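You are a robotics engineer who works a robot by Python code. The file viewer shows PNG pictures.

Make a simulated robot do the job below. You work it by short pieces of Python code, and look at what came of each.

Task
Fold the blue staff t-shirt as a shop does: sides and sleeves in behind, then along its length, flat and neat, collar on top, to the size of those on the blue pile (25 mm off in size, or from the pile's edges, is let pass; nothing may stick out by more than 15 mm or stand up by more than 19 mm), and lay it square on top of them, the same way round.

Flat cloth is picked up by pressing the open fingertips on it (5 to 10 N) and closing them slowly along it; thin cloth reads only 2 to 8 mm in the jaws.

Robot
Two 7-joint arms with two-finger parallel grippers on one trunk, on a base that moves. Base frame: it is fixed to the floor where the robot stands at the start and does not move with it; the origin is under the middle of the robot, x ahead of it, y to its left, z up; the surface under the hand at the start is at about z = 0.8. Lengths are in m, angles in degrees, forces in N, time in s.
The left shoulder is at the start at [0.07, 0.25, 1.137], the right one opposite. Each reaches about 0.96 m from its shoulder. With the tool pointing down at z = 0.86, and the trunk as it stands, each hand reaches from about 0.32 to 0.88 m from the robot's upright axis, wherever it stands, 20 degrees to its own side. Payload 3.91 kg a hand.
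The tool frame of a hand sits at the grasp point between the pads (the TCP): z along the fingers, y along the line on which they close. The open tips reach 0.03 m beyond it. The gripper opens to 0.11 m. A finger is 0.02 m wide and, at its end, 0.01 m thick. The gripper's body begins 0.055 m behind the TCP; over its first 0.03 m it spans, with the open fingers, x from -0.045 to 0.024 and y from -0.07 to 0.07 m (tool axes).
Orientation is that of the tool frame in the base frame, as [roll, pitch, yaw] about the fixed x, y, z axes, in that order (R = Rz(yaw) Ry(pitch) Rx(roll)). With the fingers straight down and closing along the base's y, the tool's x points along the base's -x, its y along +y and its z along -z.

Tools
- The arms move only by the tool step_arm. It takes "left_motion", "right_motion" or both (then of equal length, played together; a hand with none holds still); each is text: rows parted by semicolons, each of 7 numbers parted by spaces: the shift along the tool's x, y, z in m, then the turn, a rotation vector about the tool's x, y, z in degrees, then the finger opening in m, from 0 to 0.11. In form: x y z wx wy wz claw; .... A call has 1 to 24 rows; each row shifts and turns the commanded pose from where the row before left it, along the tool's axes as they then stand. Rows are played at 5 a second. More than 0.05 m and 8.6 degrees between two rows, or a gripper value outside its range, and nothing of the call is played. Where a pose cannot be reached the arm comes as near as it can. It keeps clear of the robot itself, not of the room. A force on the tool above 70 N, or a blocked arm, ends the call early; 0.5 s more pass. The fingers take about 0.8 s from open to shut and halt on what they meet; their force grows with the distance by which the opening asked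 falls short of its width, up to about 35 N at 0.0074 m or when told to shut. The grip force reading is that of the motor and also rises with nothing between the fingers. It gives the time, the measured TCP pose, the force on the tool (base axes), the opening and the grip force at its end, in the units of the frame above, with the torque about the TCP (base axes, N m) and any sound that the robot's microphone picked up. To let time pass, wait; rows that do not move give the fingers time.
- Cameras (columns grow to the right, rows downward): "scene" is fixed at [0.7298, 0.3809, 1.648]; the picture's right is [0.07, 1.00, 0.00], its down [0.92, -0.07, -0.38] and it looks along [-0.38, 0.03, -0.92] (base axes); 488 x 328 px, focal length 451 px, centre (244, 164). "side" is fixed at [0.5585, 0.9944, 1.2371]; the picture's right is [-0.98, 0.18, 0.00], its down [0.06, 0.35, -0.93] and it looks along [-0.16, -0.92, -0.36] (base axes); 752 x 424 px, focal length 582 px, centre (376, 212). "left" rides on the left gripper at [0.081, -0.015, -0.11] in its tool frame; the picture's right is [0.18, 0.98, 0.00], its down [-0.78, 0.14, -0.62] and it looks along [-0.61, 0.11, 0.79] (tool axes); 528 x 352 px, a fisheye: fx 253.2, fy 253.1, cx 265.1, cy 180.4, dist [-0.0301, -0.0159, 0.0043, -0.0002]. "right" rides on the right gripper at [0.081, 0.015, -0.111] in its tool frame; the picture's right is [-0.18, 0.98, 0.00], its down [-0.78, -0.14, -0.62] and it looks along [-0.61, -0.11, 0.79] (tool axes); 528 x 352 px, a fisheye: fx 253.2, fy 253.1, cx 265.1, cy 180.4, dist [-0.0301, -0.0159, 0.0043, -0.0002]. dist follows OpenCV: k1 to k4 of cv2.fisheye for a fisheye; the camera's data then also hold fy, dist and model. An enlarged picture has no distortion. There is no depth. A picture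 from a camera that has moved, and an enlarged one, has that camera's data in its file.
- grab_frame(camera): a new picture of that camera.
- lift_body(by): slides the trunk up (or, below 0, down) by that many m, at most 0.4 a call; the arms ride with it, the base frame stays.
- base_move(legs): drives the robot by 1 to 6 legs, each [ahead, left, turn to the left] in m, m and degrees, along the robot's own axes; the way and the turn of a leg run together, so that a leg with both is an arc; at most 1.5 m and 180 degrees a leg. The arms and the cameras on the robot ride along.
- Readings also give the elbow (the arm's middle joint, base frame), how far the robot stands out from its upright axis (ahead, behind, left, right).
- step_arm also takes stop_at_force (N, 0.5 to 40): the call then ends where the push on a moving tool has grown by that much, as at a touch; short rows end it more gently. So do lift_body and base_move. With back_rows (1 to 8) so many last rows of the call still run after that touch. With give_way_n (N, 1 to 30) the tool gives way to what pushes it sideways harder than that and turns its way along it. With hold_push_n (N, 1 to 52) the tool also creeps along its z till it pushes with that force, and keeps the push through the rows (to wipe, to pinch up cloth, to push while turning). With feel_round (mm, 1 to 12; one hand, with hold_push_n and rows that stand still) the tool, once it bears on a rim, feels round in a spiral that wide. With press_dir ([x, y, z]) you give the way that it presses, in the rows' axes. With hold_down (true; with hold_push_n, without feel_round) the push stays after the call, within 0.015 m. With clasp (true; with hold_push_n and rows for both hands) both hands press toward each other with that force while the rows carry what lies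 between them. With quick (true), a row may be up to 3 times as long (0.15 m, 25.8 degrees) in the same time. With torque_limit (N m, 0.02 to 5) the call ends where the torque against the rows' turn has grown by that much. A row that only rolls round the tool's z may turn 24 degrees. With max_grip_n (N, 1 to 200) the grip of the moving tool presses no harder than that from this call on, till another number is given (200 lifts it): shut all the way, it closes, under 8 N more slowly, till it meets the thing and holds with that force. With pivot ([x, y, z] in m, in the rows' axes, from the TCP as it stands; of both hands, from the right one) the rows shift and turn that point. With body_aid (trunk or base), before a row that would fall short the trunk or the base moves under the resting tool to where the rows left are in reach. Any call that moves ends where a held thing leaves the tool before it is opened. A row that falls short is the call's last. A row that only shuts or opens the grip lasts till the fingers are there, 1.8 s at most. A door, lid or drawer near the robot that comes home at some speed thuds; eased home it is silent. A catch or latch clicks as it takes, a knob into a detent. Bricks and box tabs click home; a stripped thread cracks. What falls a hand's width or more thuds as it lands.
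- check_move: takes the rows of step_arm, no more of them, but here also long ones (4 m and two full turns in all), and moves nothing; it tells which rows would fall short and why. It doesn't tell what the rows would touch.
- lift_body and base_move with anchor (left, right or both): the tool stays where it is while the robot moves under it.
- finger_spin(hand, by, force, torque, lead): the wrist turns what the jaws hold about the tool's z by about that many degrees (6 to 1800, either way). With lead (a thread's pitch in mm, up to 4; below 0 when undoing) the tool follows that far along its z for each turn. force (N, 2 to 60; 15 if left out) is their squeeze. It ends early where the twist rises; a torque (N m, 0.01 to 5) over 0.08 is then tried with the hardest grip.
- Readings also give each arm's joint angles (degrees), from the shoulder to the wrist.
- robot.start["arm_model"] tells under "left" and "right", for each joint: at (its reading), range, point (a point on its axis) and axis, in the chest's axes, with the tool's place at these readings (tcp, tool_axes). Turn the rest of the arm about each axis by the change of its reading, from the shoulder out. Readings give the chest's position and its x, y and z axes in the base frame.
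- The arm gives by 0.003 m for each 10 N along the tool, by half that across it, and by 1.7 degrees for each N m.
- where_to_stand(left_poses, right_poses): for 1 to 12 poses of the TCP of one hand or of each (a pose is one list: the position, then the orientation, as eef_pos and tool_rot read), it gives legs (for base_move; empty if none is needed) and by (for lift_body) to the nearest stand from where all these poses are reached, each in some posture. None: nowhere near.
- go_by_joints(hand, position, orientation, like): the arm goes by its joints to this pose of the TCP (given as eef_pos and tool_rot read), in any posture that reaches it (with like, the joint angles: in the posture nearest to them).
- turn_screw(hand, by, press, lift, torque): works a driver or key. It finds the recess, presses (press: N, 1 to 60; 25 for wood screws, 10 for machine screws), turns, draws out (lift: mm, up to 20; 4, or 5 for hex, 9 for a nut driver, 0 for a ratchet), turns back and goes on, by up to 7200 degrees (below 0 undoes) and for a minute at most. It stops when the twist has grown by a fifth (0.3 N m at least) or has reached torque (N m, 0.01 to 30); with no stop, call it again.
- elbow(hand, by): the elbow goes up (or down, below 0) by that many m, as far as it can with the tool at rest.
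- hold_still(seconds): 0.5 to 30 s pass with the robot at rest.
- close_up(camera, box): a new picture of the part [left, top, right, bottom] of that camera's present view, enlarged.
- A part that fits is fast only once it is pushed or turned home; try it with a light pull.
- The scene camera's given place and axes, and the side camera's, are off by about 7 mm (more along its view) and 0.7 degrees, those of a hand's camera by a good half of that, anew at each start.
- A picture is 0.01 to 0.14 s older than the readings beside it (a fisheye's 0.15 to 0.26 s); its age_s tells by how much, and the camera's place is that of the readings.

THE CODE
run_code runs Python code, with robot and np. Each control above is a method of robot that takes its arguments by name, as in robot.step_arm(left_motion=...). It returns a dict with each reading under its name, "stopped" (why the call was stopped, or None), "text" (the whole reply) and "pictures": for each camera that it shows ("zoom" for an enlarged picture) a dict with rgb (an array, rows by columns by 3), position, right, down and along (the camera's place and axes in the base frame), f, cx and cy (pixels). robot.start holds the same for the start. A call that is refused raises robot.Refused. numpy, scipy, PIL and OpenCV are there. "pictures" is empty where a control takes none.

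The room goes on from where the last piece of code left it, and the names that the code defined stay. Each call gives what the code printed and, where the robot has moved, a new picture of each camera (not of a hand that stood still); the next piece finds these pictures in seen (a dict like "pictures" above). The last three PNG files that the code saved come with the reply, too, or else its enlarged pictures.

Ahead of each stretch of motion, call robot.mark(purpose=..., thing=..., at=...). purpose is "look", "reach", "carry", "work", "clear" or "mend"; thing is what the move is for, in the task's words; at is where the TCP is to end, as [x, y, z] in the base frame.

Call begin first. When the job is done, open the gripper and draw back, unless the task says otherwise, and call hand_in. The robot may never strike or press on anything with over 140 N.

Request:
begin()

```text
The code runs in /workdir/runs/start0.
time: 0.0
left_eef_pos: [0.389, 0.5764, 1.0959]
left_tool_rot: [-180.0, 0.3, -179.7]
left_ft_force: [0.0, 0.0, 0.0]
left_torque: [0.0, 0.0, 0.0]
left_grip_width: 0.1099
left_finger_force: 0.1
left_joint angles: [-54.2, 85.1, 80.7, 109.9, 96.3, -115.3, 16.9]
left_elbow: [0.0601, 0.6501, 1.126]
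right_eef_pos: [0.5729, 0.0826, 1.0376]
right_tool_rot: [-179.9, 0.0, 179.9]
right_ft_force: [0.0, 0.0, 0.0]
right_torque: [0.0, 0.0, 0.0]
right_grip_width: 0.1099
right_finger_force: 0.1
right_joint angles: [95.0, 6.0, -82.6, 82.5, 93.7, -98.4, 77.3]
right_elbow: [0.468, -0.2721, 1.1739]
trunk travel left (down, up): [-0.572, 0.368]
robot x, y, heading: [0.0003, -0.0014, 0.0]
stands out: [0.62, 0.29, 0.72, 0.34]
chest position: [0.0035, 0.0025, 1.1365]
chest axes: [[1.0, 0.0, -0.0032], [0.0, 1.0, -0.0022], [0.0032, 0.0022, 1.0]]
at 0 s; pictures: scene, right, left, side
```

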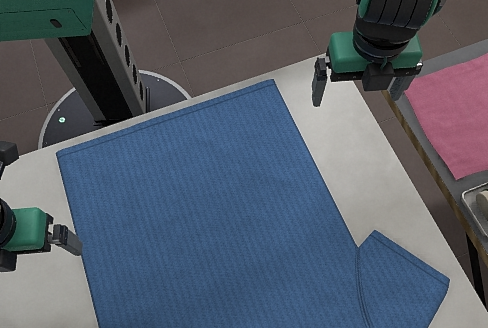

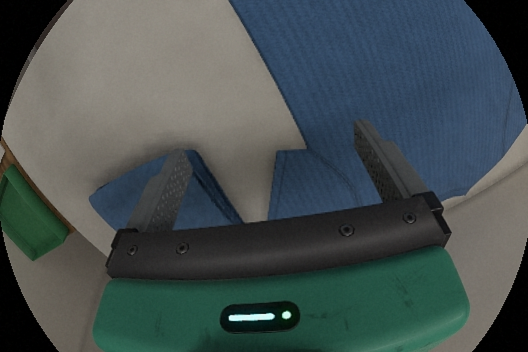

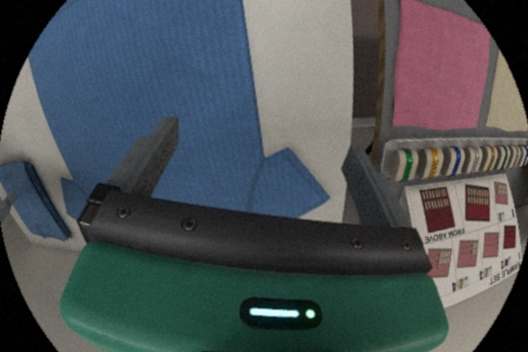

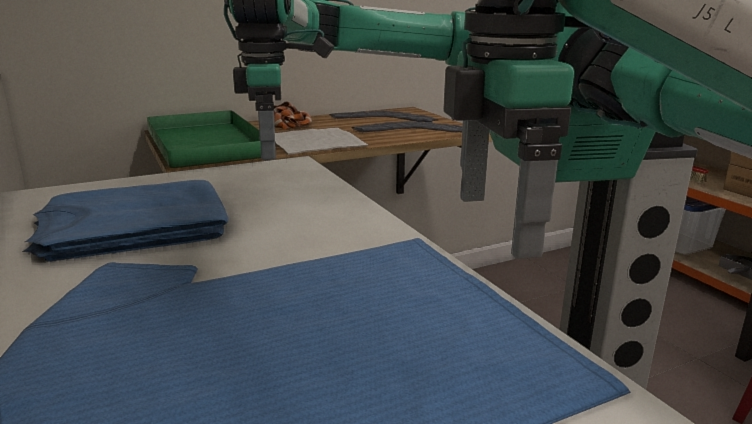

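```python
import numpy as np, cv2
from PIL import Image
print(robot.start.keys())
for k,v in robot.start['pictures'].items():
    print(k, {kk:(vv if kk!='rgb' else vv.shape) for kk,vv in v.items()})
print(robot.start['arm_model'])
print(robot.start['text'])
import os; print(os.getcwd(), os.listdir('.'))
r=robot.close_up(camera='side', box=[0,150,260,300])
print(r['text'])
```

```text
dict_keys(['stopped', 'text', 'time', 'left_eef_pos', 'left_tool_rot', 'left_ft_force', 'left_torque', 'left_grip_width', 'left_finger_force', 'left_joint angles', 'left_elbow', 'right_eef_pos', 'right_tool_rot', 'right_ft_force', 'right_torque', 'right_grip_width', 'right_finger_force', 'right_joint angles', 'right_elbow', 'trunk travel left (down, up)', 'robot x, y, heading', 'stands out', 'chest position', 'chest axes', 'pictures', 'arm_model'])
scene {'position': array([0.7298, 0.3809, 1.648 ]), 'right': array([0.0715, 0.9974, 0.    ]), 'down': array([ 0.9212, -0.066 , -0.3835]), 'along': array([-0.3825,  0.0274, -0.9236]), 'f': 450.6, 'cx': 244.0, 'cy': 164.0, 'age_s': 0.068, 'rgb': (328, 488, 3)}
right {'position': array([0.4926, 0.0982, 1.1487]), 'right': array([ 1.809e-01,  9.835e-01, -5.000e-04]), 'down': array([ 0.7753, -0.1423,  0.6153]), 'along': array([ 0.6051, -0.1117, -0.7883]), 'f': 253.2, 'cx': 265.1, 'cy': 180.4, 'fy': 253.1, 'dist': array([-0.0301, -0.0159,  0.0043, -0.0002]), 'model': 'fisheye', 'age_s': 0.178, 'rgb': (352, 528, 3)}
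left {'position': array([0.308 , 0.5609, 1.2061]), 'right': array([-1.832e-01,  9.831e-01,  9.000e-04]), 'down': array([0.7716, 0.1431, 0.6199]), 'along': array([ 0.6092,  0.1143, -0.7847]), 'f': 253.2, 'cx': 265.1, 'cy': 180.4, 'fy': 253.1, 'dist': array([-0.0301, -0.0159,  0.0043, -0.0002]), 'model': 'fisheye', 'age_s': 0.198, 'rgb': (352, 528, 3)}
side {'position': array([0.5585, 0.9944, 1.2371]), 'right': array([-0.9845,  0.1757,  0.    ]), 'down': array([ 0.0631,  0.3537, -0.9332]), 'along': array([-0.1639, -0.9187, -0.3593]), 'f': 582.5, 'cx': 376.0, 'cy': 212.0, 'age_s': 0.083, 'rgb': (424, 752, 3)}
{'left': {'at': [-54.23, 85.09, 80.75, 109.9, 96.3, -115.35, 16.91], 'range': [[-66.0, 170.0], [-23.0, 147.0], [-147.0, 147.0], [2.0, 144.0], [-164.0, 164.0], [-115.0, 115.0], [-172.0, 172.0]], 'point': [[0.0663, 0.1719, 0.0009], [0.0663, 0.2475, 0.0011], [0.058, 0.367, -0.0047], [0.0564, 0.6477, -0.0092], [0.1631, 0.6362, 0.0447], [0.3797, 0.5706, 0.1547], [0.3803, 0.5709, 0.0997]], 'axis': [[0.0, -1.0, -0.0022], [0.5871, 0.0018, -0.8095], [0.0693, -0.9964, 0.048], [0.4498, -0.0118, -0.893], [-0.8608, 0.2606, -0.4371], [-0.2859, -0.9582, -0.0084], [-0.012, -0.0052, 0.9999]], 'slides': [False, False, False, False, False, False, False], 'tcp': [0.382, 0.5716, -0.0353], 'tool_axes': [[-0.9999, -0.0051, -0.012], [-0.0052, 1.0, 0.0051], [0.012, 0.0052, -0.9999]]}, 'right': {'at': [94.98, 5.97, -82.61, 82.52, 93.75, -98.39, 77.28], 'range': [[-66.0, 170.0], [-23.0, 147.0], [-147.0, 147.0], [2.0, 144.0], [-164.0, 164.0], [-115.0, 115.0], [-172.0, 172.0]], 'point': [[0.0663, -0.1769, 0.0002], [0.0663, -0.2525, 0.0], [0.1852, -0.265, 0.0107], [0.4644, -0.2745, 0.0385], [0.5097, -0.165, 0.0577], [0.5649, 0.0776, 0.0954], [0.5653, 0.0777, 0.0404]], 'axis': [[0.0, -1.0, -0.0022],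 [0.09, 0.0022, -0.9959], [0.9905, -0.1042, 0.0893], [-0.1026, -0.1301, 0.9862], [0.2193, 0.9641, 0.15], [0.9749, -0.2226, 0.0057], [0.0065, 0.0028, -1.0]], 'slides': [False, False, False, False, False, False, False], 'tcp': [0.5662, 0.0781, -0.0946], 'tool_axes': [[-1.0, 0.0026, -0.0065], [0.0026, 1.0, 0.0028], [0.0065, 0.0028, -1.0]]}}
time: 0.0
left_eef_pos: [0.389, 0.5764, 1.0959]
left_tool_rot: [-180.0, 0.3, -179.7]
left_ft_force: [0.0, 0.0, 0.0]
left_torque: [0.0, 0.0, 0.0]
left_grip_width: 0.1099
left_finger_force: 0.1
left_joint angles: [-54.2, 85.1, 80.7, 109.9, 96.3, -115.3, 16.9]
left_elbow: [0.0601, 0.6501, 1.126]
right_eef_pos: [0.5729, 0.0826, 1.0376]
right_tool_rot: [-179.9, 0.0, 179.9]
right_ft_force: [0.0, 0.0, 0.0]
right_torque: [0.0, 0.0, 0.0]
right_grip_width: 0.1099
right_finger_force: 0.1
right_joint angles: [95.0, 6.0, -82.6, 82.5, 93.7, -98.4, 77.3]
right_elbow: [0.468, -0.2721, 1.1739]
trunk travel left (down, up): [-0.572, 0.368]
robot x, y, heading: [0.0003, -0.0014, 0.0]
stands out: [0.62, 0.29, 0.72, 0.34]
chest position: [0.0035, 0.0025, 1.1365]
chest axes: [[1.0, 0.0, -0.0032], [0.0, 1.0, -0.0022], [0.0032, 0.0022, 1.0]]
/workdir/runs/start0 ['now.json', '.link', '.new', '.mark', '.shown', 'printed.txt', 'pics']
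2.83 times; it has an f, cx and cy of its own
at 0 s; pictures: 002_zoom.png
```

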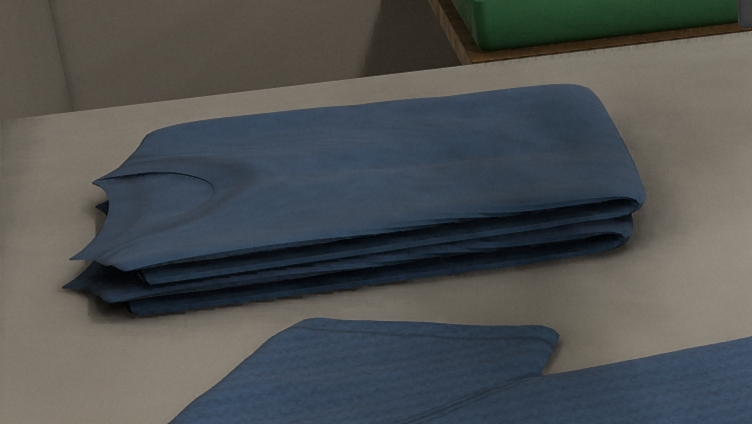

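```python
from scipy.spatial.transform import Rotation as Rot
def proj(pic, P):
    P=np.asarray(P,float)
    d=P-pic['position']
    x=d@pic['right']; y=d@pic['down']; z=d@pic['along']
    if pic.get('model')=='fisheye':
        r=np.hypot(x,y); th=np.arctan2(r,z); k=pic['dist']
        thd=th*(1+k[0]*th**2+k[1]*th**4+k[2]*th**6+k[3]*th**8)
        s=thd/np.maximum(r,1e-9)
        u=pic['cx']+pic['f']*x*s; v=pic['cy']+pic['fy']*y*s
        bad=th>1.35
    else:
        u=pic['cx']+pic['f']*x/z; v=pic['cy']+pic['f']*y/z
        bad=z<=0
    u=np.where(bad,-1e4,u); v=np.where(bad,-1e4,v)
    return np.stack([u,v],-1)
def ray(pic,u,v):
    if pic.get('model')=='fisheye':
        a=(u-pic['cx'])/pic['f']; b=(v-pic['cy'])/pic['fy']; thd=np.hypot(a,b); th=thd; k=pic['dist']
        for _ in range(30):
            th=thd/(1+k[0]*th**2+k[1]*th**4+k[2]*th**6+k[3]*th**8)
        s=np.sin(th)/max(thd,1e-9)
        d=a*s*pic['right']+b*s*pic['down']+np.cos(th)*pic['along']
    else:
        d=(u-pic['cx'])/pic['f']*pic['right']+(v-pic['cy'])/pic['f']*pic['down']+pic['along']
    return d/np.linalg.norm(d)
def back(pic,u,v,z=0.8):
    d=ray(pic,u,v); t=(z-pic['position'][2])/d[2]
    return pic['position']+t*d
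def tri(obs):
    A=np.zeros((3,3)); b=np.zeros(3)
    for pic,u,v in obs:
        d=ray(pic,u,v); M=np.eye(3)-np.outer(d,d); A+=M; b+=M@pic['position']
    P=np.linalg.solve(A,b)
    return P,[np.round(proj(p,P)-[u,v],1) for p,u,v in obs]
def ortho(pic,z=0.8,xr=(0.1,1.3),yr=(-0.6,0.8),res=0.0015,grid=0.1,gain=1.3):
    xs=np.arange(xr[1],xr[0],-res); ys=np.arange(yr[1],yr[0],-res)
    X,Y=np.meshgrid(xs,ys,indexing='ij')
    uv=proj(pic,np.stack([X,Y,np.full_like(X,z)],-1)).astype(np.float32)
    im=cv2.remap(pic['rgb'],uv[...,0]-0.5,uv[...,1]-0.5,cv2.INTER_CUBIC)
    im=np.clip(im.astype(float)*gain,0,255).astype(np.uint8).copy()
    if grid:
        ov=im.copy()
        for x in np.arange(np.ceil(xr[0]/grid)*grid,xr[1],grid):
            i=int(round((xr[1]-x)/res)); cv2.line(ov,(0,i),(im.shape[1],i),(255,255,0),1); cv2.putText(im,'%.2f'%x,(2,i-2),0,0.4,(255,0,0),1);cv2.putText(ov,'%.2f'%x,(2,i-2),0,0.4,(255,0,0),1)
        for y in np.arange(np.ceil(yr[0]/grid)*grid,yr[1],grid):
            j=int(round((yr[1]-y)/res)); cv2.line(ov,(j,0),(j,im.shape[0]),(255,255,0),1); cv2.putText(im,'%.2f'%y,(j+2,12),0,0.4,(255,0,0),1);cv2.putText(ov,'%.2f'%y,(j+2,12),0,0.4,(255,0,0),1)
        im=cv2.addWeighted(im,0.7,ov,0.3,0)
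    return im
def save(im,name): Image.fromarray(im).save(name)
S0=robot.start['pictures']
save(ortho(S0['scene']),'o_scene.png')
save(ortho(S0['side']),'o_side.png')
save(np.hstack([ortho(S0['left'],res=0.002),ortho(S0['right'],res=0.002)]),'o_hands.png')
```

```text
at 0 s; pictures: o_scene.png, o_side.png, o_hands.png
```

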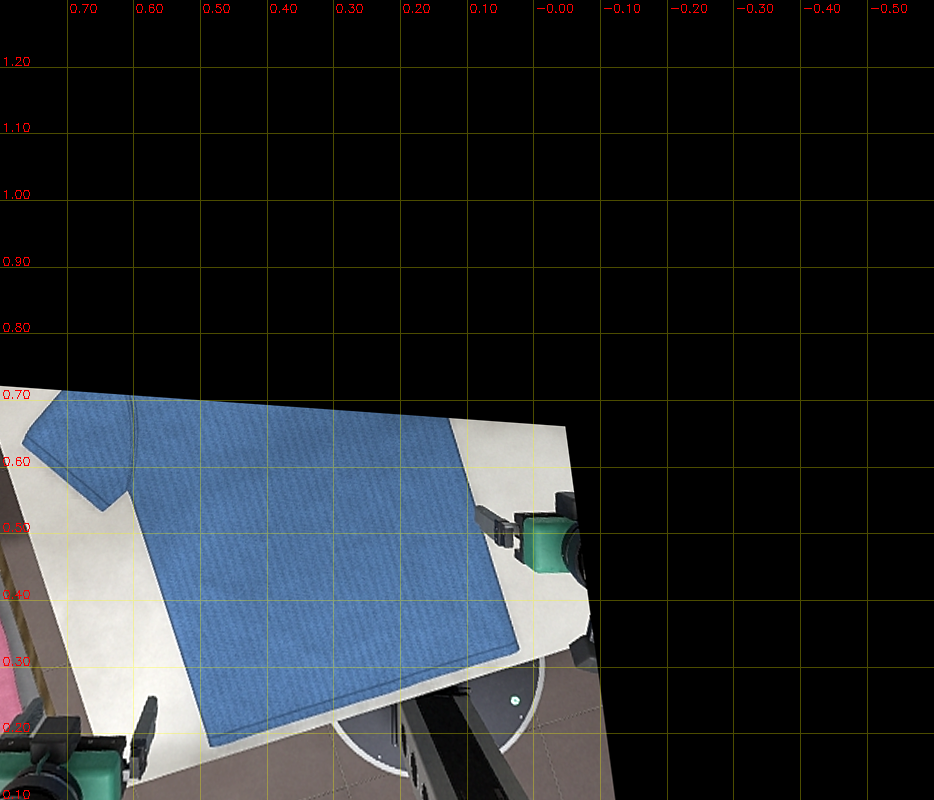

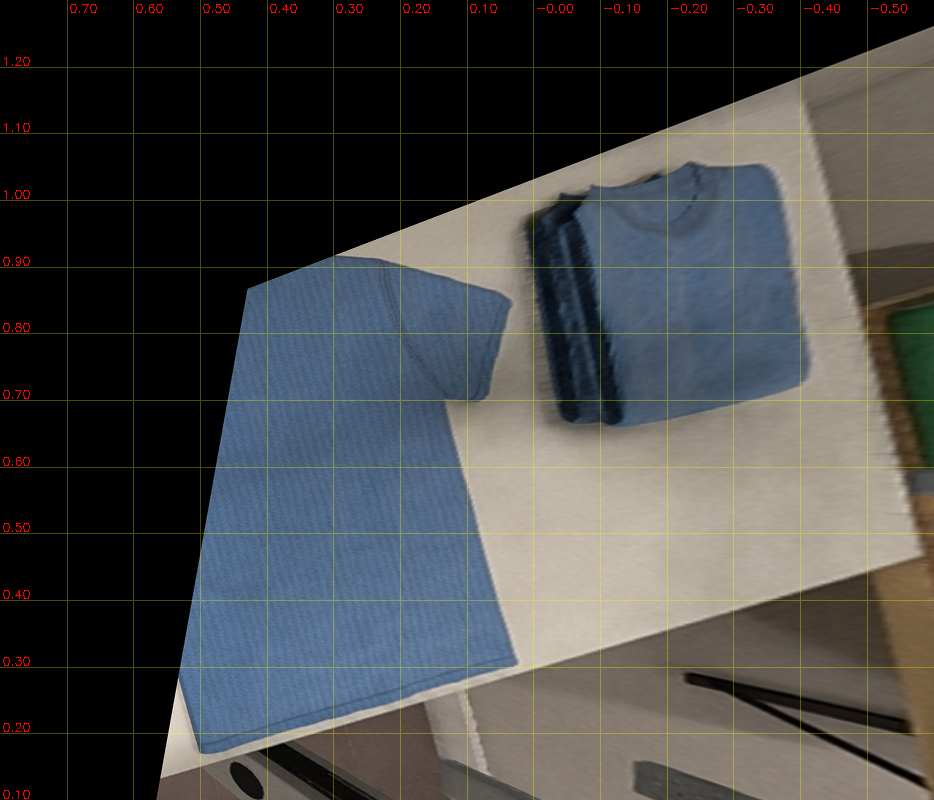

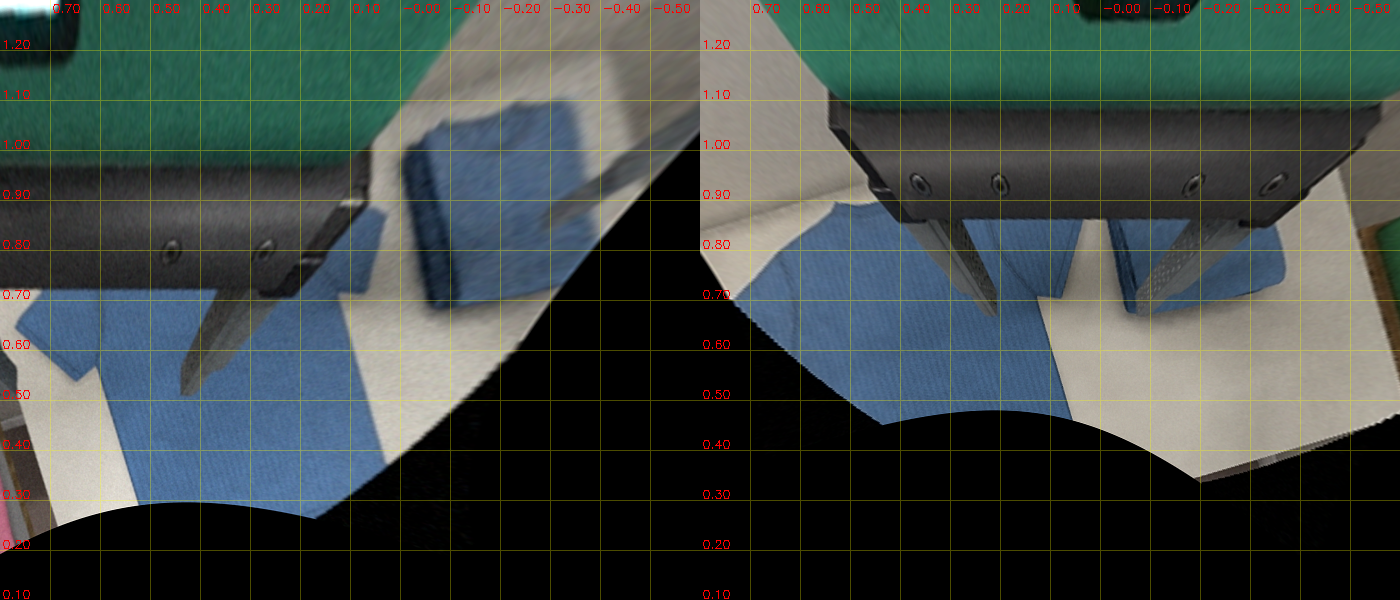

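```python
a=robot.close_up(camera='right', box=[400,100,528,230])['pictures']['zoom']
b=robot.close_up(camera='left', box=[0,140,110,250])['pictures']['zoom']
c=robot.close_up(camera='right', box=[70,130,260,260])['pictures']['zoom']
for n,p in zip('abc',(a,b,c)):
    save(np.clip(p['rgb']*1.5,0,255).astype(np.uint8),n+'.png')
```

```text
at 0 s; pictures: a.png, b.png, c.png
```

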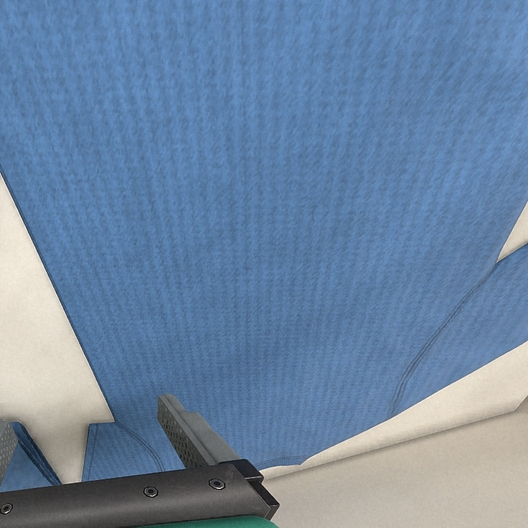

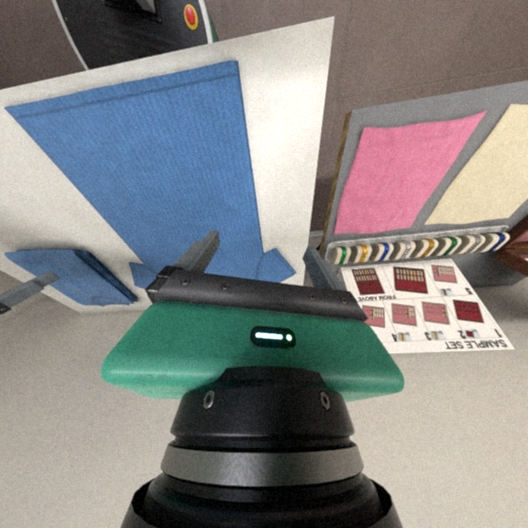

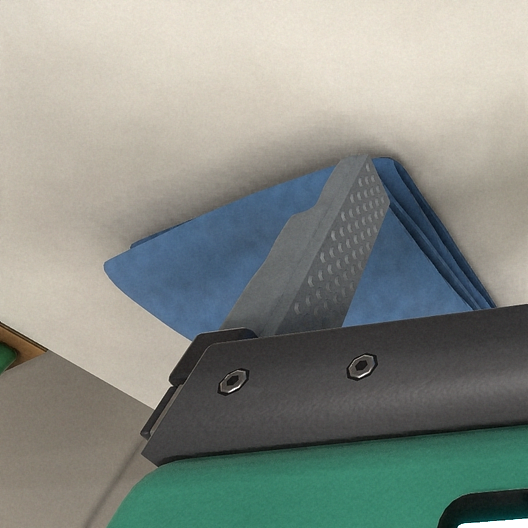

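```python
print({k:v for k,v in a.items() if k!='rgb'}); print({k:v for k,v in b.items() if k!='rgb'})
r=robot.close_up(camera='right', box=[425,165,485,210]); a2=r['pictures']['zoom']; print(r['text'][-200:])
print({k:v for k,v in a2.items() if k!='rgb'})
save(np.clip(a2['rgb']*1.6,0,255).astype(np.uint8),'a.png')
r=robot.close_up(camera='side', box=[10,190,130,270]); a3=r['pictures']['zoom']
save(np.clip(a3['rgb']*2.0,0,255).astype(np.uint8),'b.png')
r=robot.close_up(camera='side', box=[125,170,245,250]); a4=r['pictures']['zoom']
save(np.clip(a4['rgb']*2.0,0,255).astype(np.uint8),'c.png')
```

```text
{'position': array([0.4926, 0.0982, 1.1487]), 'right': array([ 1.809e-01,  9.835e-01, -5.000e-04]), 'down': array([ 0.7753, -0.1423,  0.6153]), 'along': array([ 0.6051, -0.1117, -0.7883]), 'f': 209.1, 'cx': 79.4, 'cy': 448.2, 'age_s': 0.178}
{'position': array([0.308 , 0.5609, 1.2061]), 'right': array([-1.832e-01,  9.831e-01,  9.000e-04]), 'down': array([0.7716, 0.1431, 0.6199]), 'along': array([ 0.6092,  0.1143, -0.7847]), 'f': 123.1, 'cx': 263.8, 'cy': 263.8, 'age_s': 0.198}
4.02 times; it has an f, cx and cy of its own
{'position': array([0.4926, 0.0982, 1.1487]), 'right': array([ 1.809e-01,  9.835e-01, -5.000e-04]), 'down': array([ 0.7753, -0.1423,  0.6153]), 'along': array([ 0.6051, -0.1117, -0.7883]), 'f': 1017.7, 'cx': -760.2, 'cy': 222.0, 'age_s': 0.178}
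at 0 s; pictures: a.png, b.png, c.png
```

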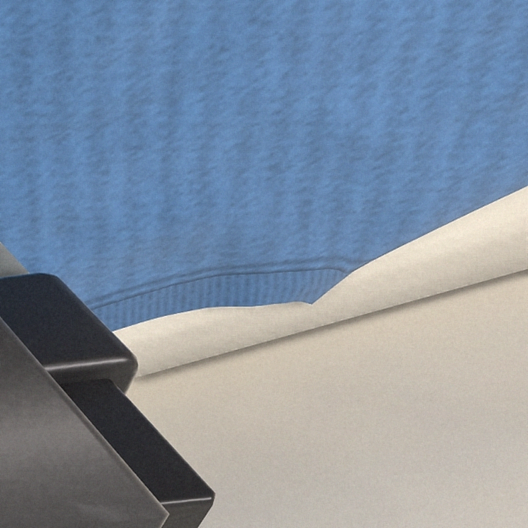

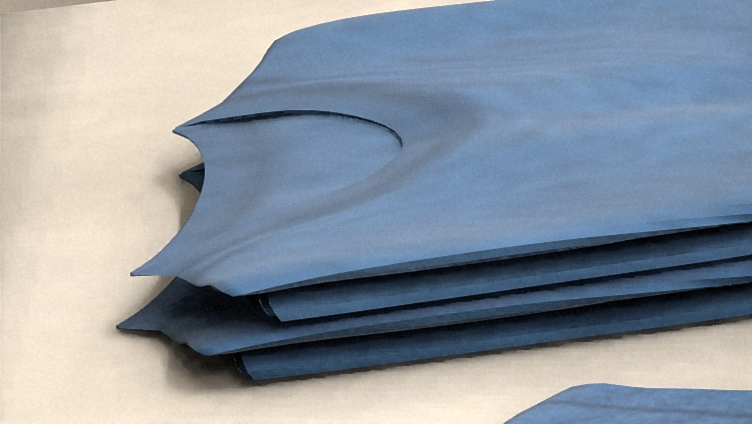

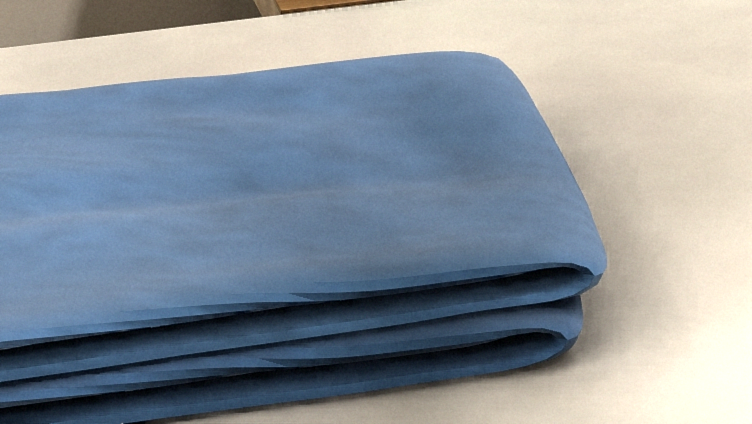

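```python
import time
def zoom_at(cam,base,P,half=25):
    u,v=proj(base,P); H,W=base['rgb'].shape[:2]
    l=int(np.clip(u-half,0,W-2*half)); t=int(np.clip(v-half,0,H-2*half))
    return robot.close_up(camera=cam,box=[l,t,l+2*half,t+2*half])['pictures']['zoom']
guess={'hemR':(0.322,0.022),'hemL':(0.182,0.488),'pitL':(0.565,0.608),'cuffLlo':(0.535,0.647),'cuffLhi':(0.637,0.767),
       'pitR':(0.703,0.13),'cuffRlo':(0.70,0.075),'cuffRhi':(0.855,0.035)}
vis={'scene':['hemR','hemL','pitL','cuffLlo','cuffLhi'],'side':['hemR','hemL','pitR','cuffRlo','cuffRhi'],
     'left':['pitL','cuffLlo','cuffLhi','pitR','cuffRlo','cuffRhi'],'right':['pitR','cuffRlo']}
Z={}
tiles=[]
for cam in vis:
    for n in vis[cam]:
        P=np.array([*guess[n],0.8]); z=zoom_at(cam,S0[cam],P,half=25 if cam in('scene','side') else 30); Z[cam,n]=z
        im=ortho(z,xr=(P[0]-0.05,P[0]+0.05),yr=(P[1]-0.05,P[1]+0.05),res=0.0005,grid=0,gain=1.4)
        cv2.putText(im,cam+' '+n,(2,12),0,0.45,(255,0,0),1)
        for k in range(0,200,20):
            cv2.line(im,(k,195),(k,199),(255,0,0),1); cv2.line(im,(0,k),(4,k),(255,0,0),1)
        tiles.append(im[:200,:200])
while len(tiles)%6: tiles.append(np.zeros_like(tiles[0]))
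save(np.vstack([np.hstack(tiles[i:i+6]) for i in range(0,len(tiles),6)]),'a.png')
```

```text
at 0 s; pictures: a.png
```

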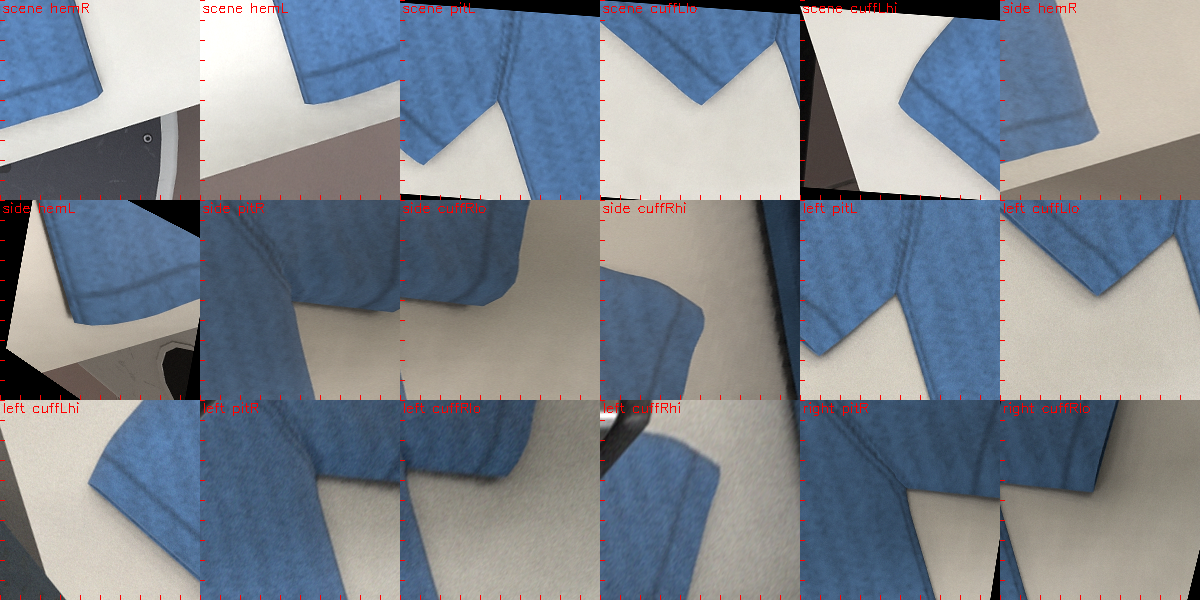

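```python
ZP={}
ZP['left']=robot.close_up(camera='left',box=[0,158,86,244])['pictures']['zoom']
print({k:v for k,v in ZP['left'].items() if k in('f','cx','cy')})
ZP['side']=robot.close_up(camera='side',box=[15,165,240,280])['pictures']['zoom']
ZP['right']=robot.close_up(camera='right',box=[85,130,255,240])['pictures']['zoom']
def show(p,name,gain=1.8,s=2):
    im=cv2.resize(np.clip(p['rgb']*gain,0,255).astype(np.uint8),None,fx=s,fy=s,interpolation=cv2.INTER_CUBIC)
    save(im,name)
show(ZP['left'],'a.png'); show(ZP['side'],'b.png'); show(ZP['right'],'c.png')
```

```text
{'f': 228.1, 'cx': 489.0, 'cy': 38.6}
at 0 s; pictures: a.png, b.png, c.png
```

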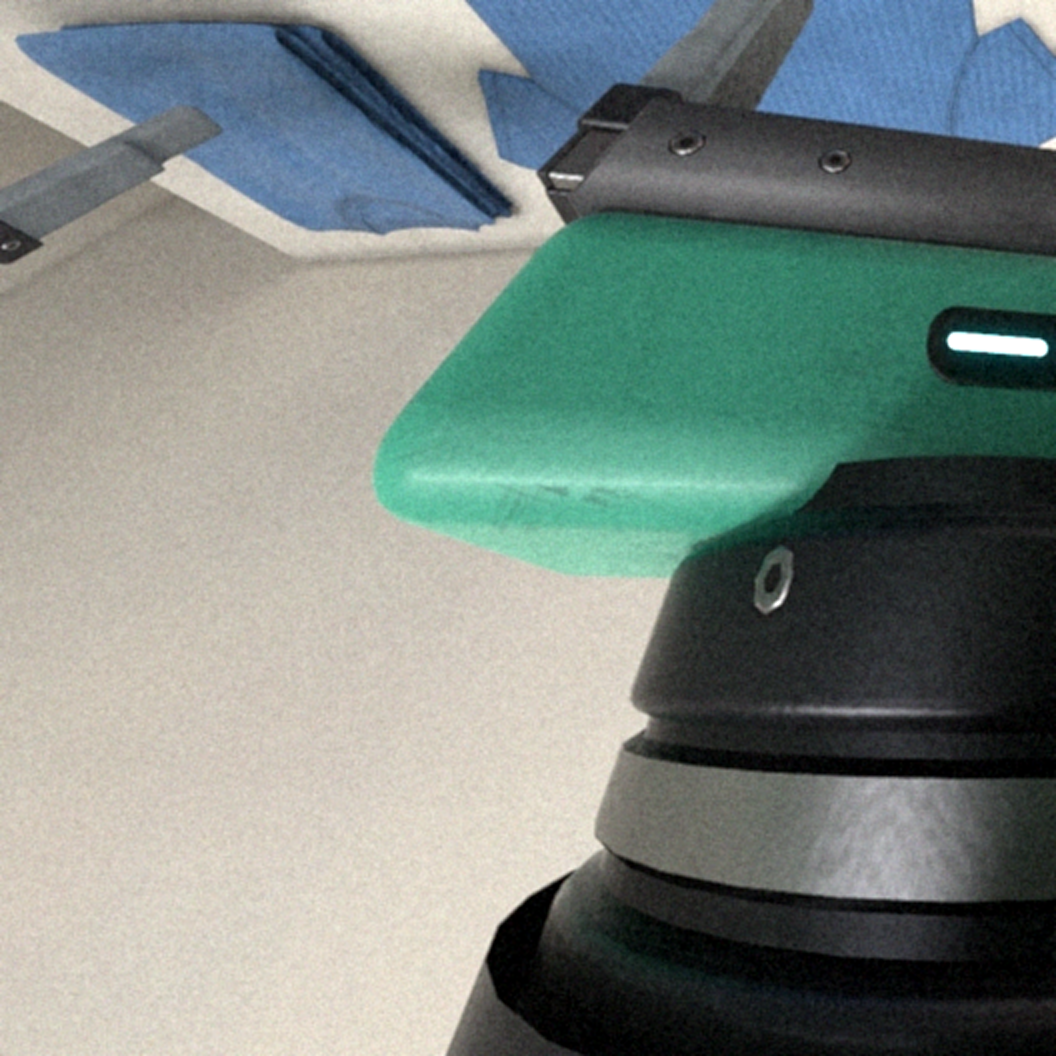

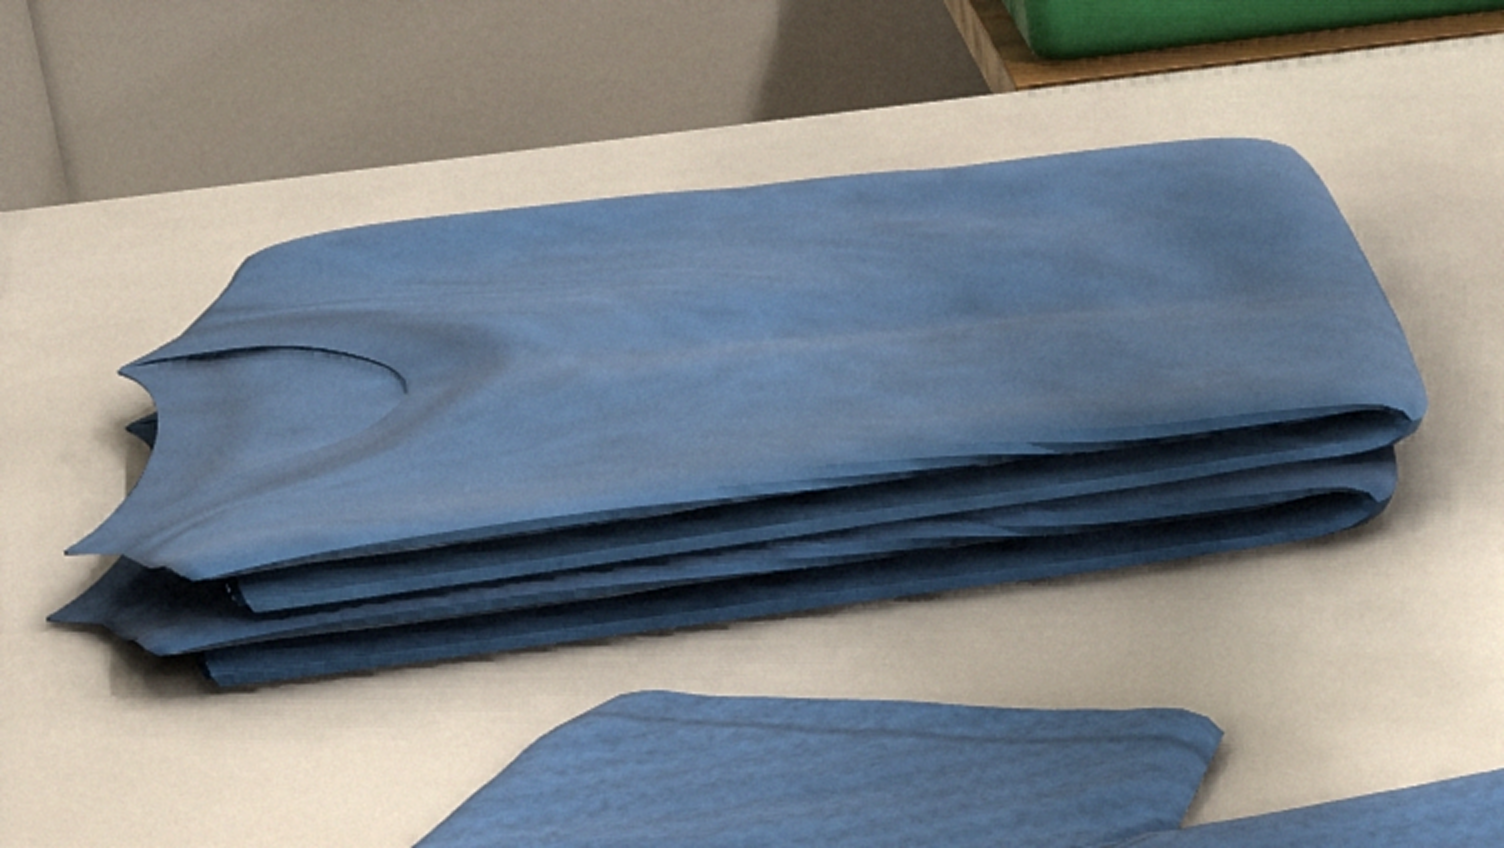

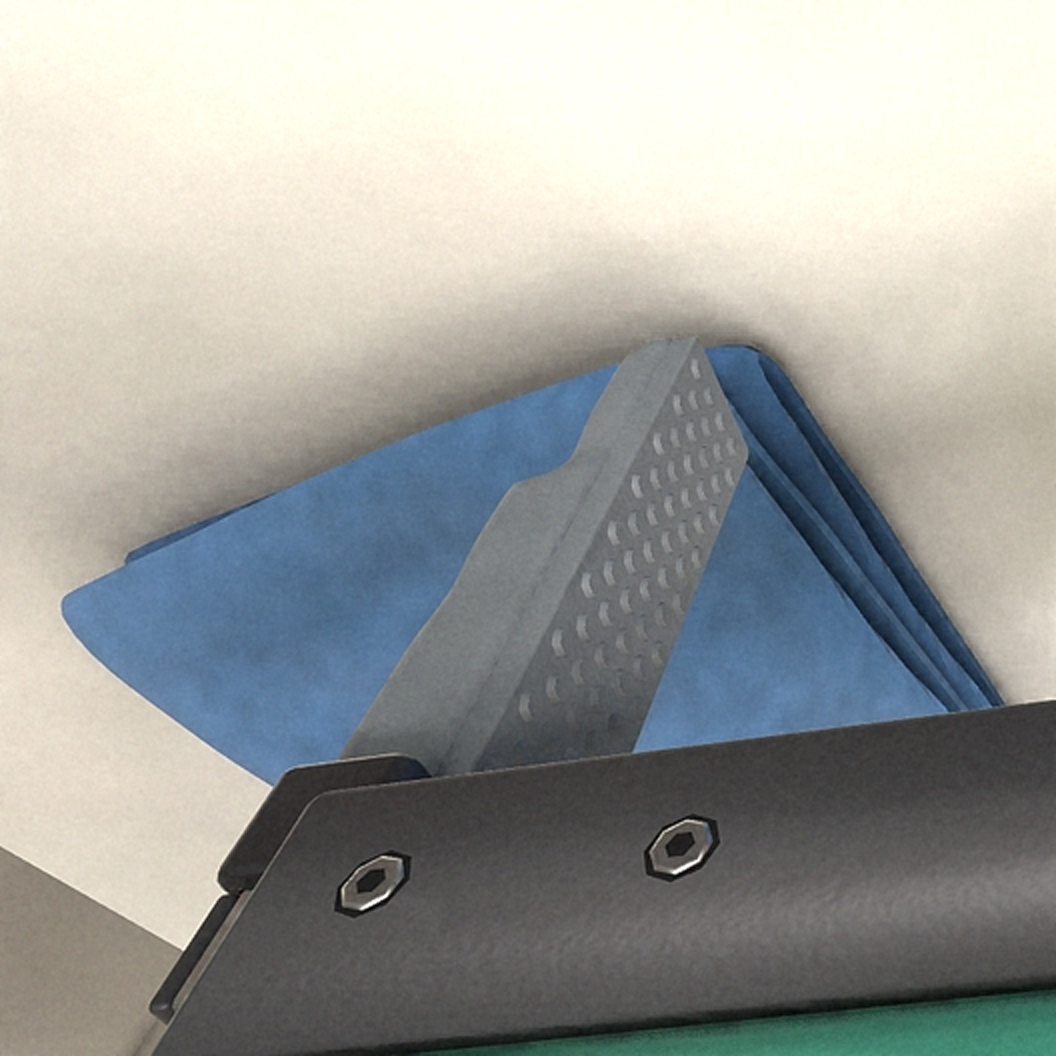

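```python
from scipy.optimize import least_squares
tp={('scene','hemR'):(102.5,91),('scene','hemL'):(105,103),('scene','pitL'):(98,100),('scene','cuffLlo'):(101.5,104.5),('scene','cuffLhi'):(98.5,103),
('side','hemR'):(99,133),('side','hemL'):(75,122),('side','pitR'):(93,103),('side','cuffRhi'):(104,115),
('left','pitL'):(97,93),('left','cuffLlo'):(99,96),('left','cuffLhi'):(89,83),('left','pitR'):(117,77),('left','cuffRlo'):(110,77),('left','cuffRhi'):(120,68),
('right','pitR'):(107,89),('right','cuffRlo'):(93,92)}
obs=[]  # cam, name, dir, sigma(rad)
for (cam,n),(j,i) in tp.items():
    P=np.array([guess[n][0]+0.05-i*0.0005,guess[n][1]+0.05-j*0.0005,0.8]); d=P-S0[cam]['position']
    obs.append((cam,n,d/np.linalg.norm(d),0.0015))
pp={('right','pNR'):(62,605),('side','pNR'):(1290,147),('left','pNR'):(18,40),('side','pNL'):(1405,410),('left','pNL'):(278,30),
('side','pFR'):(248,258),('left','pFR'):(305,228),('side','spR'):(118,372),('left','spR'):(385,234),('side','spL'):(65,552),('left','spL'):(480,229),
('side','pbFL'):(215,685),('left','pbFL'):(512,212)}
for (cam,n),(u,v) in pp.items():
    obs.append((cam,n,ray(ZP[cam],u/2,v/2),0.004))
# hem corners and table corner in the left wide picture
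for n,(u,v) in {'hemR':(6,107),'hemL':(237,61)}.items(): obs.append(('left',n,ray(b,u,v),0.005))
names=sorted({o[1] for o in obs}); cams=['scene','side','left','right']
P0={n:(np.array([*guess[n],0.804]) if n in guess else np.array([0.85,-0.15,0.84])) for n in names}
def unpack(x):
    C={c:(x[6*i:6*i+3],x[6*i+3:6*i+6]) for i,c in enumerate(cams)}; zt=x[24]
    return C,zt,{n:x[25+3*i:28+3*i] for i,n in enumerate(names)}
def res(x):
    C,zt,P=unpack(x); r=[]
    for c in cams:
        s=(0.005,np.radians(0.5)) if c in('scene','side') else (0.0035,np.radians(0.35))
        r+=list(C[c][0]/s[0])+list(C[c][1]/s[1])
    r.append((zt-0.8)/0.01)
    for n in names:
        if n in guess: r.append((P[n][2]-zt-0.003)/0.0015)
    for c,n,d,s in obs:
        dd=Rot.from_rotvec(C[c][1]).apply(d); e=P[n]-S0[c]['position']-C[c][0]; e/=np.linalg.norm(e)
        r+=list((e-dd)/s)
    return np.array(r)
x0=np.concatenate([np.zeros(24),[0.8]]+[P0[n] for n in names])
sol=least_squares(res,x0); C,zt,P=unpack(sol.x)
print(sol.cost,zt)
for c in cams: print(c,np.round(C[c][0]*1000,1),np.round(np.degrees(C[c][1]),2))
hm=(P['hemL']+P['hemR'])/2; vv=(P['hemL']-P['hemR'])[:2]; print('hem',hm,np.linalg.norm(vv),np.degrees(np.arctan2(-vv[0],vv[1])))
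pv=(P['pitL']-P['pitR'])[:2]; print('pit',np.linalg.norm(pv),np.degrees(np.arctan2(-pv[0],pv[1])))
ax=((P['pitL']+P['pitR'])/2-hm)[:2]; print('axis',np.degrees(np.arctan2(ax[1],ax[0])))
TH=np.arctan2(ax[1],ax[0]); U=np.array([np.cos(TH),np.sin(TH),0]); V=np.array([-np.sin(TH),np.cos(TH),0]); O=np.array([hm[0],hm[1],0])
for n in names: print(n,np.round(P[n],4),'uv',np.round([(P[n]-O)@U,(P[n]-O)@V],4))
def fix(pic,cam):
    q=dict(pic); R=Rot.from_rotvec(C[cam][1]); q['position']=pic['position']+C[cam][0]
    for k in('right','down','along'): q[k]=R.apply(pic[k])
    return q
```

```text
12.450243274629605 0.8006395643916661
scene [ 0.5 -0.5  6.4] [-0.24  0.46 -0.69]
side [-1.  -4.5  4.2] [0.06 0.24 0.51]
left [ 0.7  1.2 -4.5] [-0.19  0.35 -0.06]
right [-0.4  1.2 -0.8] [0.03 0.06 0.21]
hem [0.24058845 0.25347235 0.80324708] 0.49170848467614287 16.761262710699018
pit 0.500855079327843 16.838716605599032
axis 16.295233817435964
cuffLhi [0.6342 0.7658 0.8042] uv [0.5215 0.3814]
cuffLlo [0.5294 0.645  0.8041] uv [0.3871 0.2948]
cuffRhi [0.8522 0.039  0.8047] uv [ 0.5269 -0.3775]
cuffRlo [0.7002 0.0809 0.8039] uv [ 0.3928 -0.2946]
hemL [0.1697 0.4889 0.8027] uv [-0.002   0.2458]
hemR [0.3115 0.0181 0.8038] uv [ 0.002  -0.2458]
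pFR [ 1.04   -0.2744  0.8228] uv [ 0.6192 -0.731 ]
pNL [ 0.6651 -0.0637  0.8265] uv [ 0.3184 -0.4236]
pNR [ 0.7229 -0.3283  0.8241] uv [ 0.2997 -0.6938]
pbFL [0.9564 0.0217 0.8126] uv [ 0.6221 -0.4233]
pitL [0.5606 0.6079 0.8035] uv [0.4066 0.2504]
pitR [0.7057 0.1285 0.8021] uv [ 0.4114 -0.2504]
spL [ 1.0107 -0.0427  0.8174] uv [ 0.6561 -0.5003]
spR [ 1.0467 -0.1824  0.8182] uv [ 0.6514 -0.6445]
at 0 s; pictures: none, as the robot has not moved
```

```python
TH=np.radians(16.5); U=np.array([np.cos(TH),np.sin(TH),0]); V=np.array([-np.sin(TH),np.cos(TH),0]); ZZ=np.array([0,0,1.0])
def W(u,v,z): return O+u*U+v*V+z*ZZ
def T(P): P=np.asarray(P,float); return np.array([(P-O)@U,(P-O)@V,P[2]])
D0=Rot.from_matrix(np.diag([-1.,1,-1]))
def ori(yaw=0,roll=0,pitch=0):
    # table-frame: yaw about z; roll>0 fingers point to the (yawed) left; pitch>0 fingers point (yawed) ahead
    return Rot.from_euler('z',TH+np.radians(yaw))*Rot.from_euler('x',roll,degrees=True)*Rot.from_euler('y',-pitch,degrees=True)*D0
state=dict(robot.start)
def cur(h,s=None):
    s=s or state
    return np.array(s[h+'_eef_pos'],float),Rot.from_euler('xyz',s[h+'_tool_rot'],degrees=True)
def rows_from(p0,R0,poses):
    out=[]
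    for p,R,g in poses:
        d=R0.inv().apply(p-p0); w=(R0.inv()*R).as_rotvec(degrees=True)
        out.append('%.5f %.5f %.5f %.3f %.3f %.3f %.4f'%(*d,*w,g)); p0,R0=p,R
    return '; '.join(out)
def emu(stance,L,Rr):
    # what the arms could do from another stand: poses are moved so that they lie the same way to the robot as it stands now
    ru,rv,th,dz=stance; x,y,h=state['robot x, y, heading']
    Rs=Rot.from_euler('z',TH+np.radians(th)); ps=W(ru,rv,0); Rn=Rot.from_euler('z',h,degrees=True); pn=np.array([x,y,0])
    M=Rn*Rs.inv(); kw={}
    for hnd,PP in(('left',L),('right',Rr)):
        if PP: kw[hnd+'_motion']=rows_from(*cur(hnd),[(M.apply(p-ps)+pn-dz*ZZ,M*R,g) for p,R,g in PP])
    return robot.check_move(**kw)
def sidepath(u,v0,v1,sg,tilt,h):
    out=[(W(u,v0,0.90),ori(),0.05),(W(u,v0,0.832),ori(),0.05)]
    for s in(0.25,0.5,0.75,1.0):
        R=ori(roll=sg*tilt*s); tip=W(u,v0+(v1-v0)*s,0.802+h*np.sin(np.pi*s)+0.02*s)
        out.append((tip-R.apply([0,0,0.03]),R,0.0))
    return out
r=emu((-0.303,-0.175,-16.5,0),sidepath(0.515,-0.34,0.06,-1,40,0.19),sidepath(0.02,-0.21,-0.07,-1,30,0.07))
print(r.keys()); print(r['text'])
print(robot.where_to_stand(left_poses=[[*W(0.62,0.11,0.83),180,0,196.5]],right_poses=[[*W(0.62,-0.11,0.83),180,0,196.5]])['text'])
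```

```text
dict_keys(['stopped', 'text', 'left hand would fall short', 'right hand would fall short', 'pictures'])
left hand would fall short: row 1, 2, 3, 4, 6 (row 1: joint 1, 2 at its end (1 is at the shoulder); short by 0.242 m and 6.0 degrees; another posture of the arm reaches the last pose; with body_aid the robot looks for a place from which the rows are in reach)
right hand would fall short: row 6 (row 6: joint 2, 6 at its end (1 is at the shoulder); short by 0.036 m and 5.0 degrees; no clear posture reaches the last pose from here; it does with the base -0.071 m ahead and 0.071 to the left; it does with the tool turned by [8.0, 12.0, -5.0] degrees about the base axes; with body_aid the robot looks for a place from which the rows are in reach)
legs: [[0.225, 0.225, 0.0], [0.0, 0.0, 15.0]]
by: 0.0
at 0 s; pictures: scene, side
```

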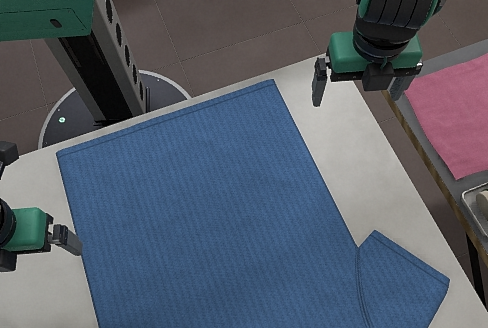

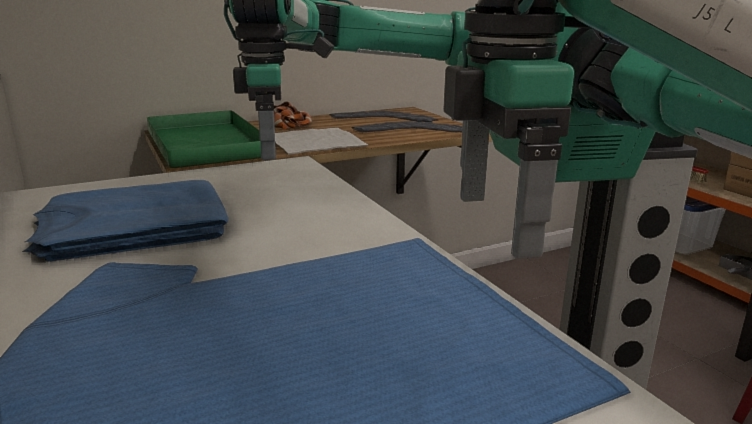

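```python
AM=robot.start['arm_model']
class Arm:
    def __init__(s,h):
        m=AM[h]; s.h=h; s.q0=np.radians(m['at']); s.lim=np.radians(m['range']); s.pt=np.array(m['point']); s.ax=np.array(m['axis']); s.ax/=np.linalg.norm(s.ax,axis=1)[:,None]
        s.tcp=np.array(m['tcp']); s.R=Rot.from_matrix(np.array(m['tool_axes']).T).as_matrix()
        s.K=[np.array([[0,-a[2],a[1]],[a[2],0,-a[0]],[-a[1],a[0],0]]) for a in s.ax]
    def fk(s,q):
        R=np.eye(3); t=np.zeros(3); pts=[]; axs=[]
        for i in range(7):
            pts.append(R@s.pt[i]+t); axs.append(R@s.ax[i])
            d=q[i]-s.q0[i]; K=s.K[i]; Ri=np.eye(3)+np.sin(d)*K+(1-np.cos(d))*K@K
            t=t+R@(s.pt[i]-Ri@s.pt[i]); R=R@Ri
        return R@s.tcp+t,R@s.R,np.array(pts),np.array(axs)
    def ik(s,p,R,q,it=60,pref=None):
        q=q.copy(); Rm=R.as_matrix(); mid=s.lim.mean(1); half=(s.lim[:,1]-s.lim[:,0])/2
        for k in range(it):
            t,Rc,pts,axs=s.fk(q); E=Rm@Rc.T
            w=Rot.from_matrix(E).as_rotvec()
            e=np.concatenate([p-t,0.3*w]); J=np.vstack([np.cross(axs,t-pts).T,0.3*axs.T])
            Ji=J.T@np.linalg.inv(J@J.T+1e-4*np.eye(6))
            g=-0.3*((q-mid)/half)**7 if pref is None else -0.3*((q-mid)/half)**7+0.1*(pref-q)
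            dq=Ji@e+((np.eye(7)-Ji@J)@g if k<it-6 else 0)
            n=np.abs(dq).max()
            if n>0.3: dq*=0.3/n
            q=np.clip(q+dq,s.lim[:,0]+0.03,s.lim[:,1]-0.03)
        t,Rc,pts,axs=s.fk(q)
        return q,np.linalg.norm(p-t),np.degrees(Rot.from_matrix(Rm@Rc.T).magnitude())
ARM={h:Arm(h) for h in('left','right')}
for h in ARM:
    A=ARM[h]; print(h,np.round(np.linalg.norm(np.diff(np.vstack([A.pt,A.tcp]),axis=0),axis=1),3))
    for q in([0,0,0,0,0,0,0],[90,0,-90,90,90,-90,90],[60,20,-60,80,60,-90,90]):
        t,R,pts,axs=A.fk(np.radians(q)); print(q,np.round(t,3),np.round(Rot.from_matrix(R).as_euler('xyz',degrees=True)),'elbow',np.round(pts[3],3),'wrist',np.round(pts[5],3))
for uu,vv in((0.62,0.0),(0.75,0.0),(0.9,0.0),(1.2,0)):
    print(uu,robot.where_to_stand(left_poses=[[*W(uu,vv+0.11,0.83),180,0,196.5]],right_poses=[[*W(uu,vv-0.11,0.83),180,0,196.5]])['text'])
```

```text
left [0.076 0.12  0.281 0.12  0.252 0.055 0.135]
[0, 0, 0, 0, 0, 0, 0] [ 0.069  0.25  -0.959] [ 180.    0. -180.] elbow [ 0.088  0.248 -0.399] wrist [ 0.069  0.249 -0.769]
[90, 0, -90, 90, 90, -90, 90] [ 0.487 -0.142 -0.188] [ 180.    0. -180.] elbow [0.466 0.227 0.002] wrist [ 0.486 -0.143  0.002]
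[60, 20, -60, 80, 60, -90, 90] [ 0.675  0.072 -0.302] [-168.   -1. -140.] elbow [ 0.402  0.368 -0.18 ] wrist [ 0.653  0.103 -0.116]
right [0.076 0.12  0.281 0.12  0.252 0.055 0.135]
[0, 0, 0, 0, 0, 0, 0] [ 0.069 -0.25  -0.96 ] [180.   0. 180.] elbow [ 0.087 -0.252 -0.4  ] wrist [ 0.069 -0.251 -0.77 ]
[90, 0, -90, 90, 90, -90, 90] [ 0.487  0.138 -0.188] [180.   0. 180.] elbow [ 0.466 -0.233  0.001] wrist [0.486 0.137 0.002]
[60, 20, -60, 80, 60, -90, 90] [ 0.675 -0.076 -0.303] [168.  -1. 140.] elbow [ 0.403 -0.373 -0.181] wrist [ 0.653 -0.108 -0.117]
0.62 legs: [[0.225, 0.225, 0.0], [0.0, 0.0, 15.0]]
by: 0.0
0.75 legs: None
by: None
0.9 legs: None
by: None
1.2 legs: None
by: None
at 0 s; pictures: scene, side
```

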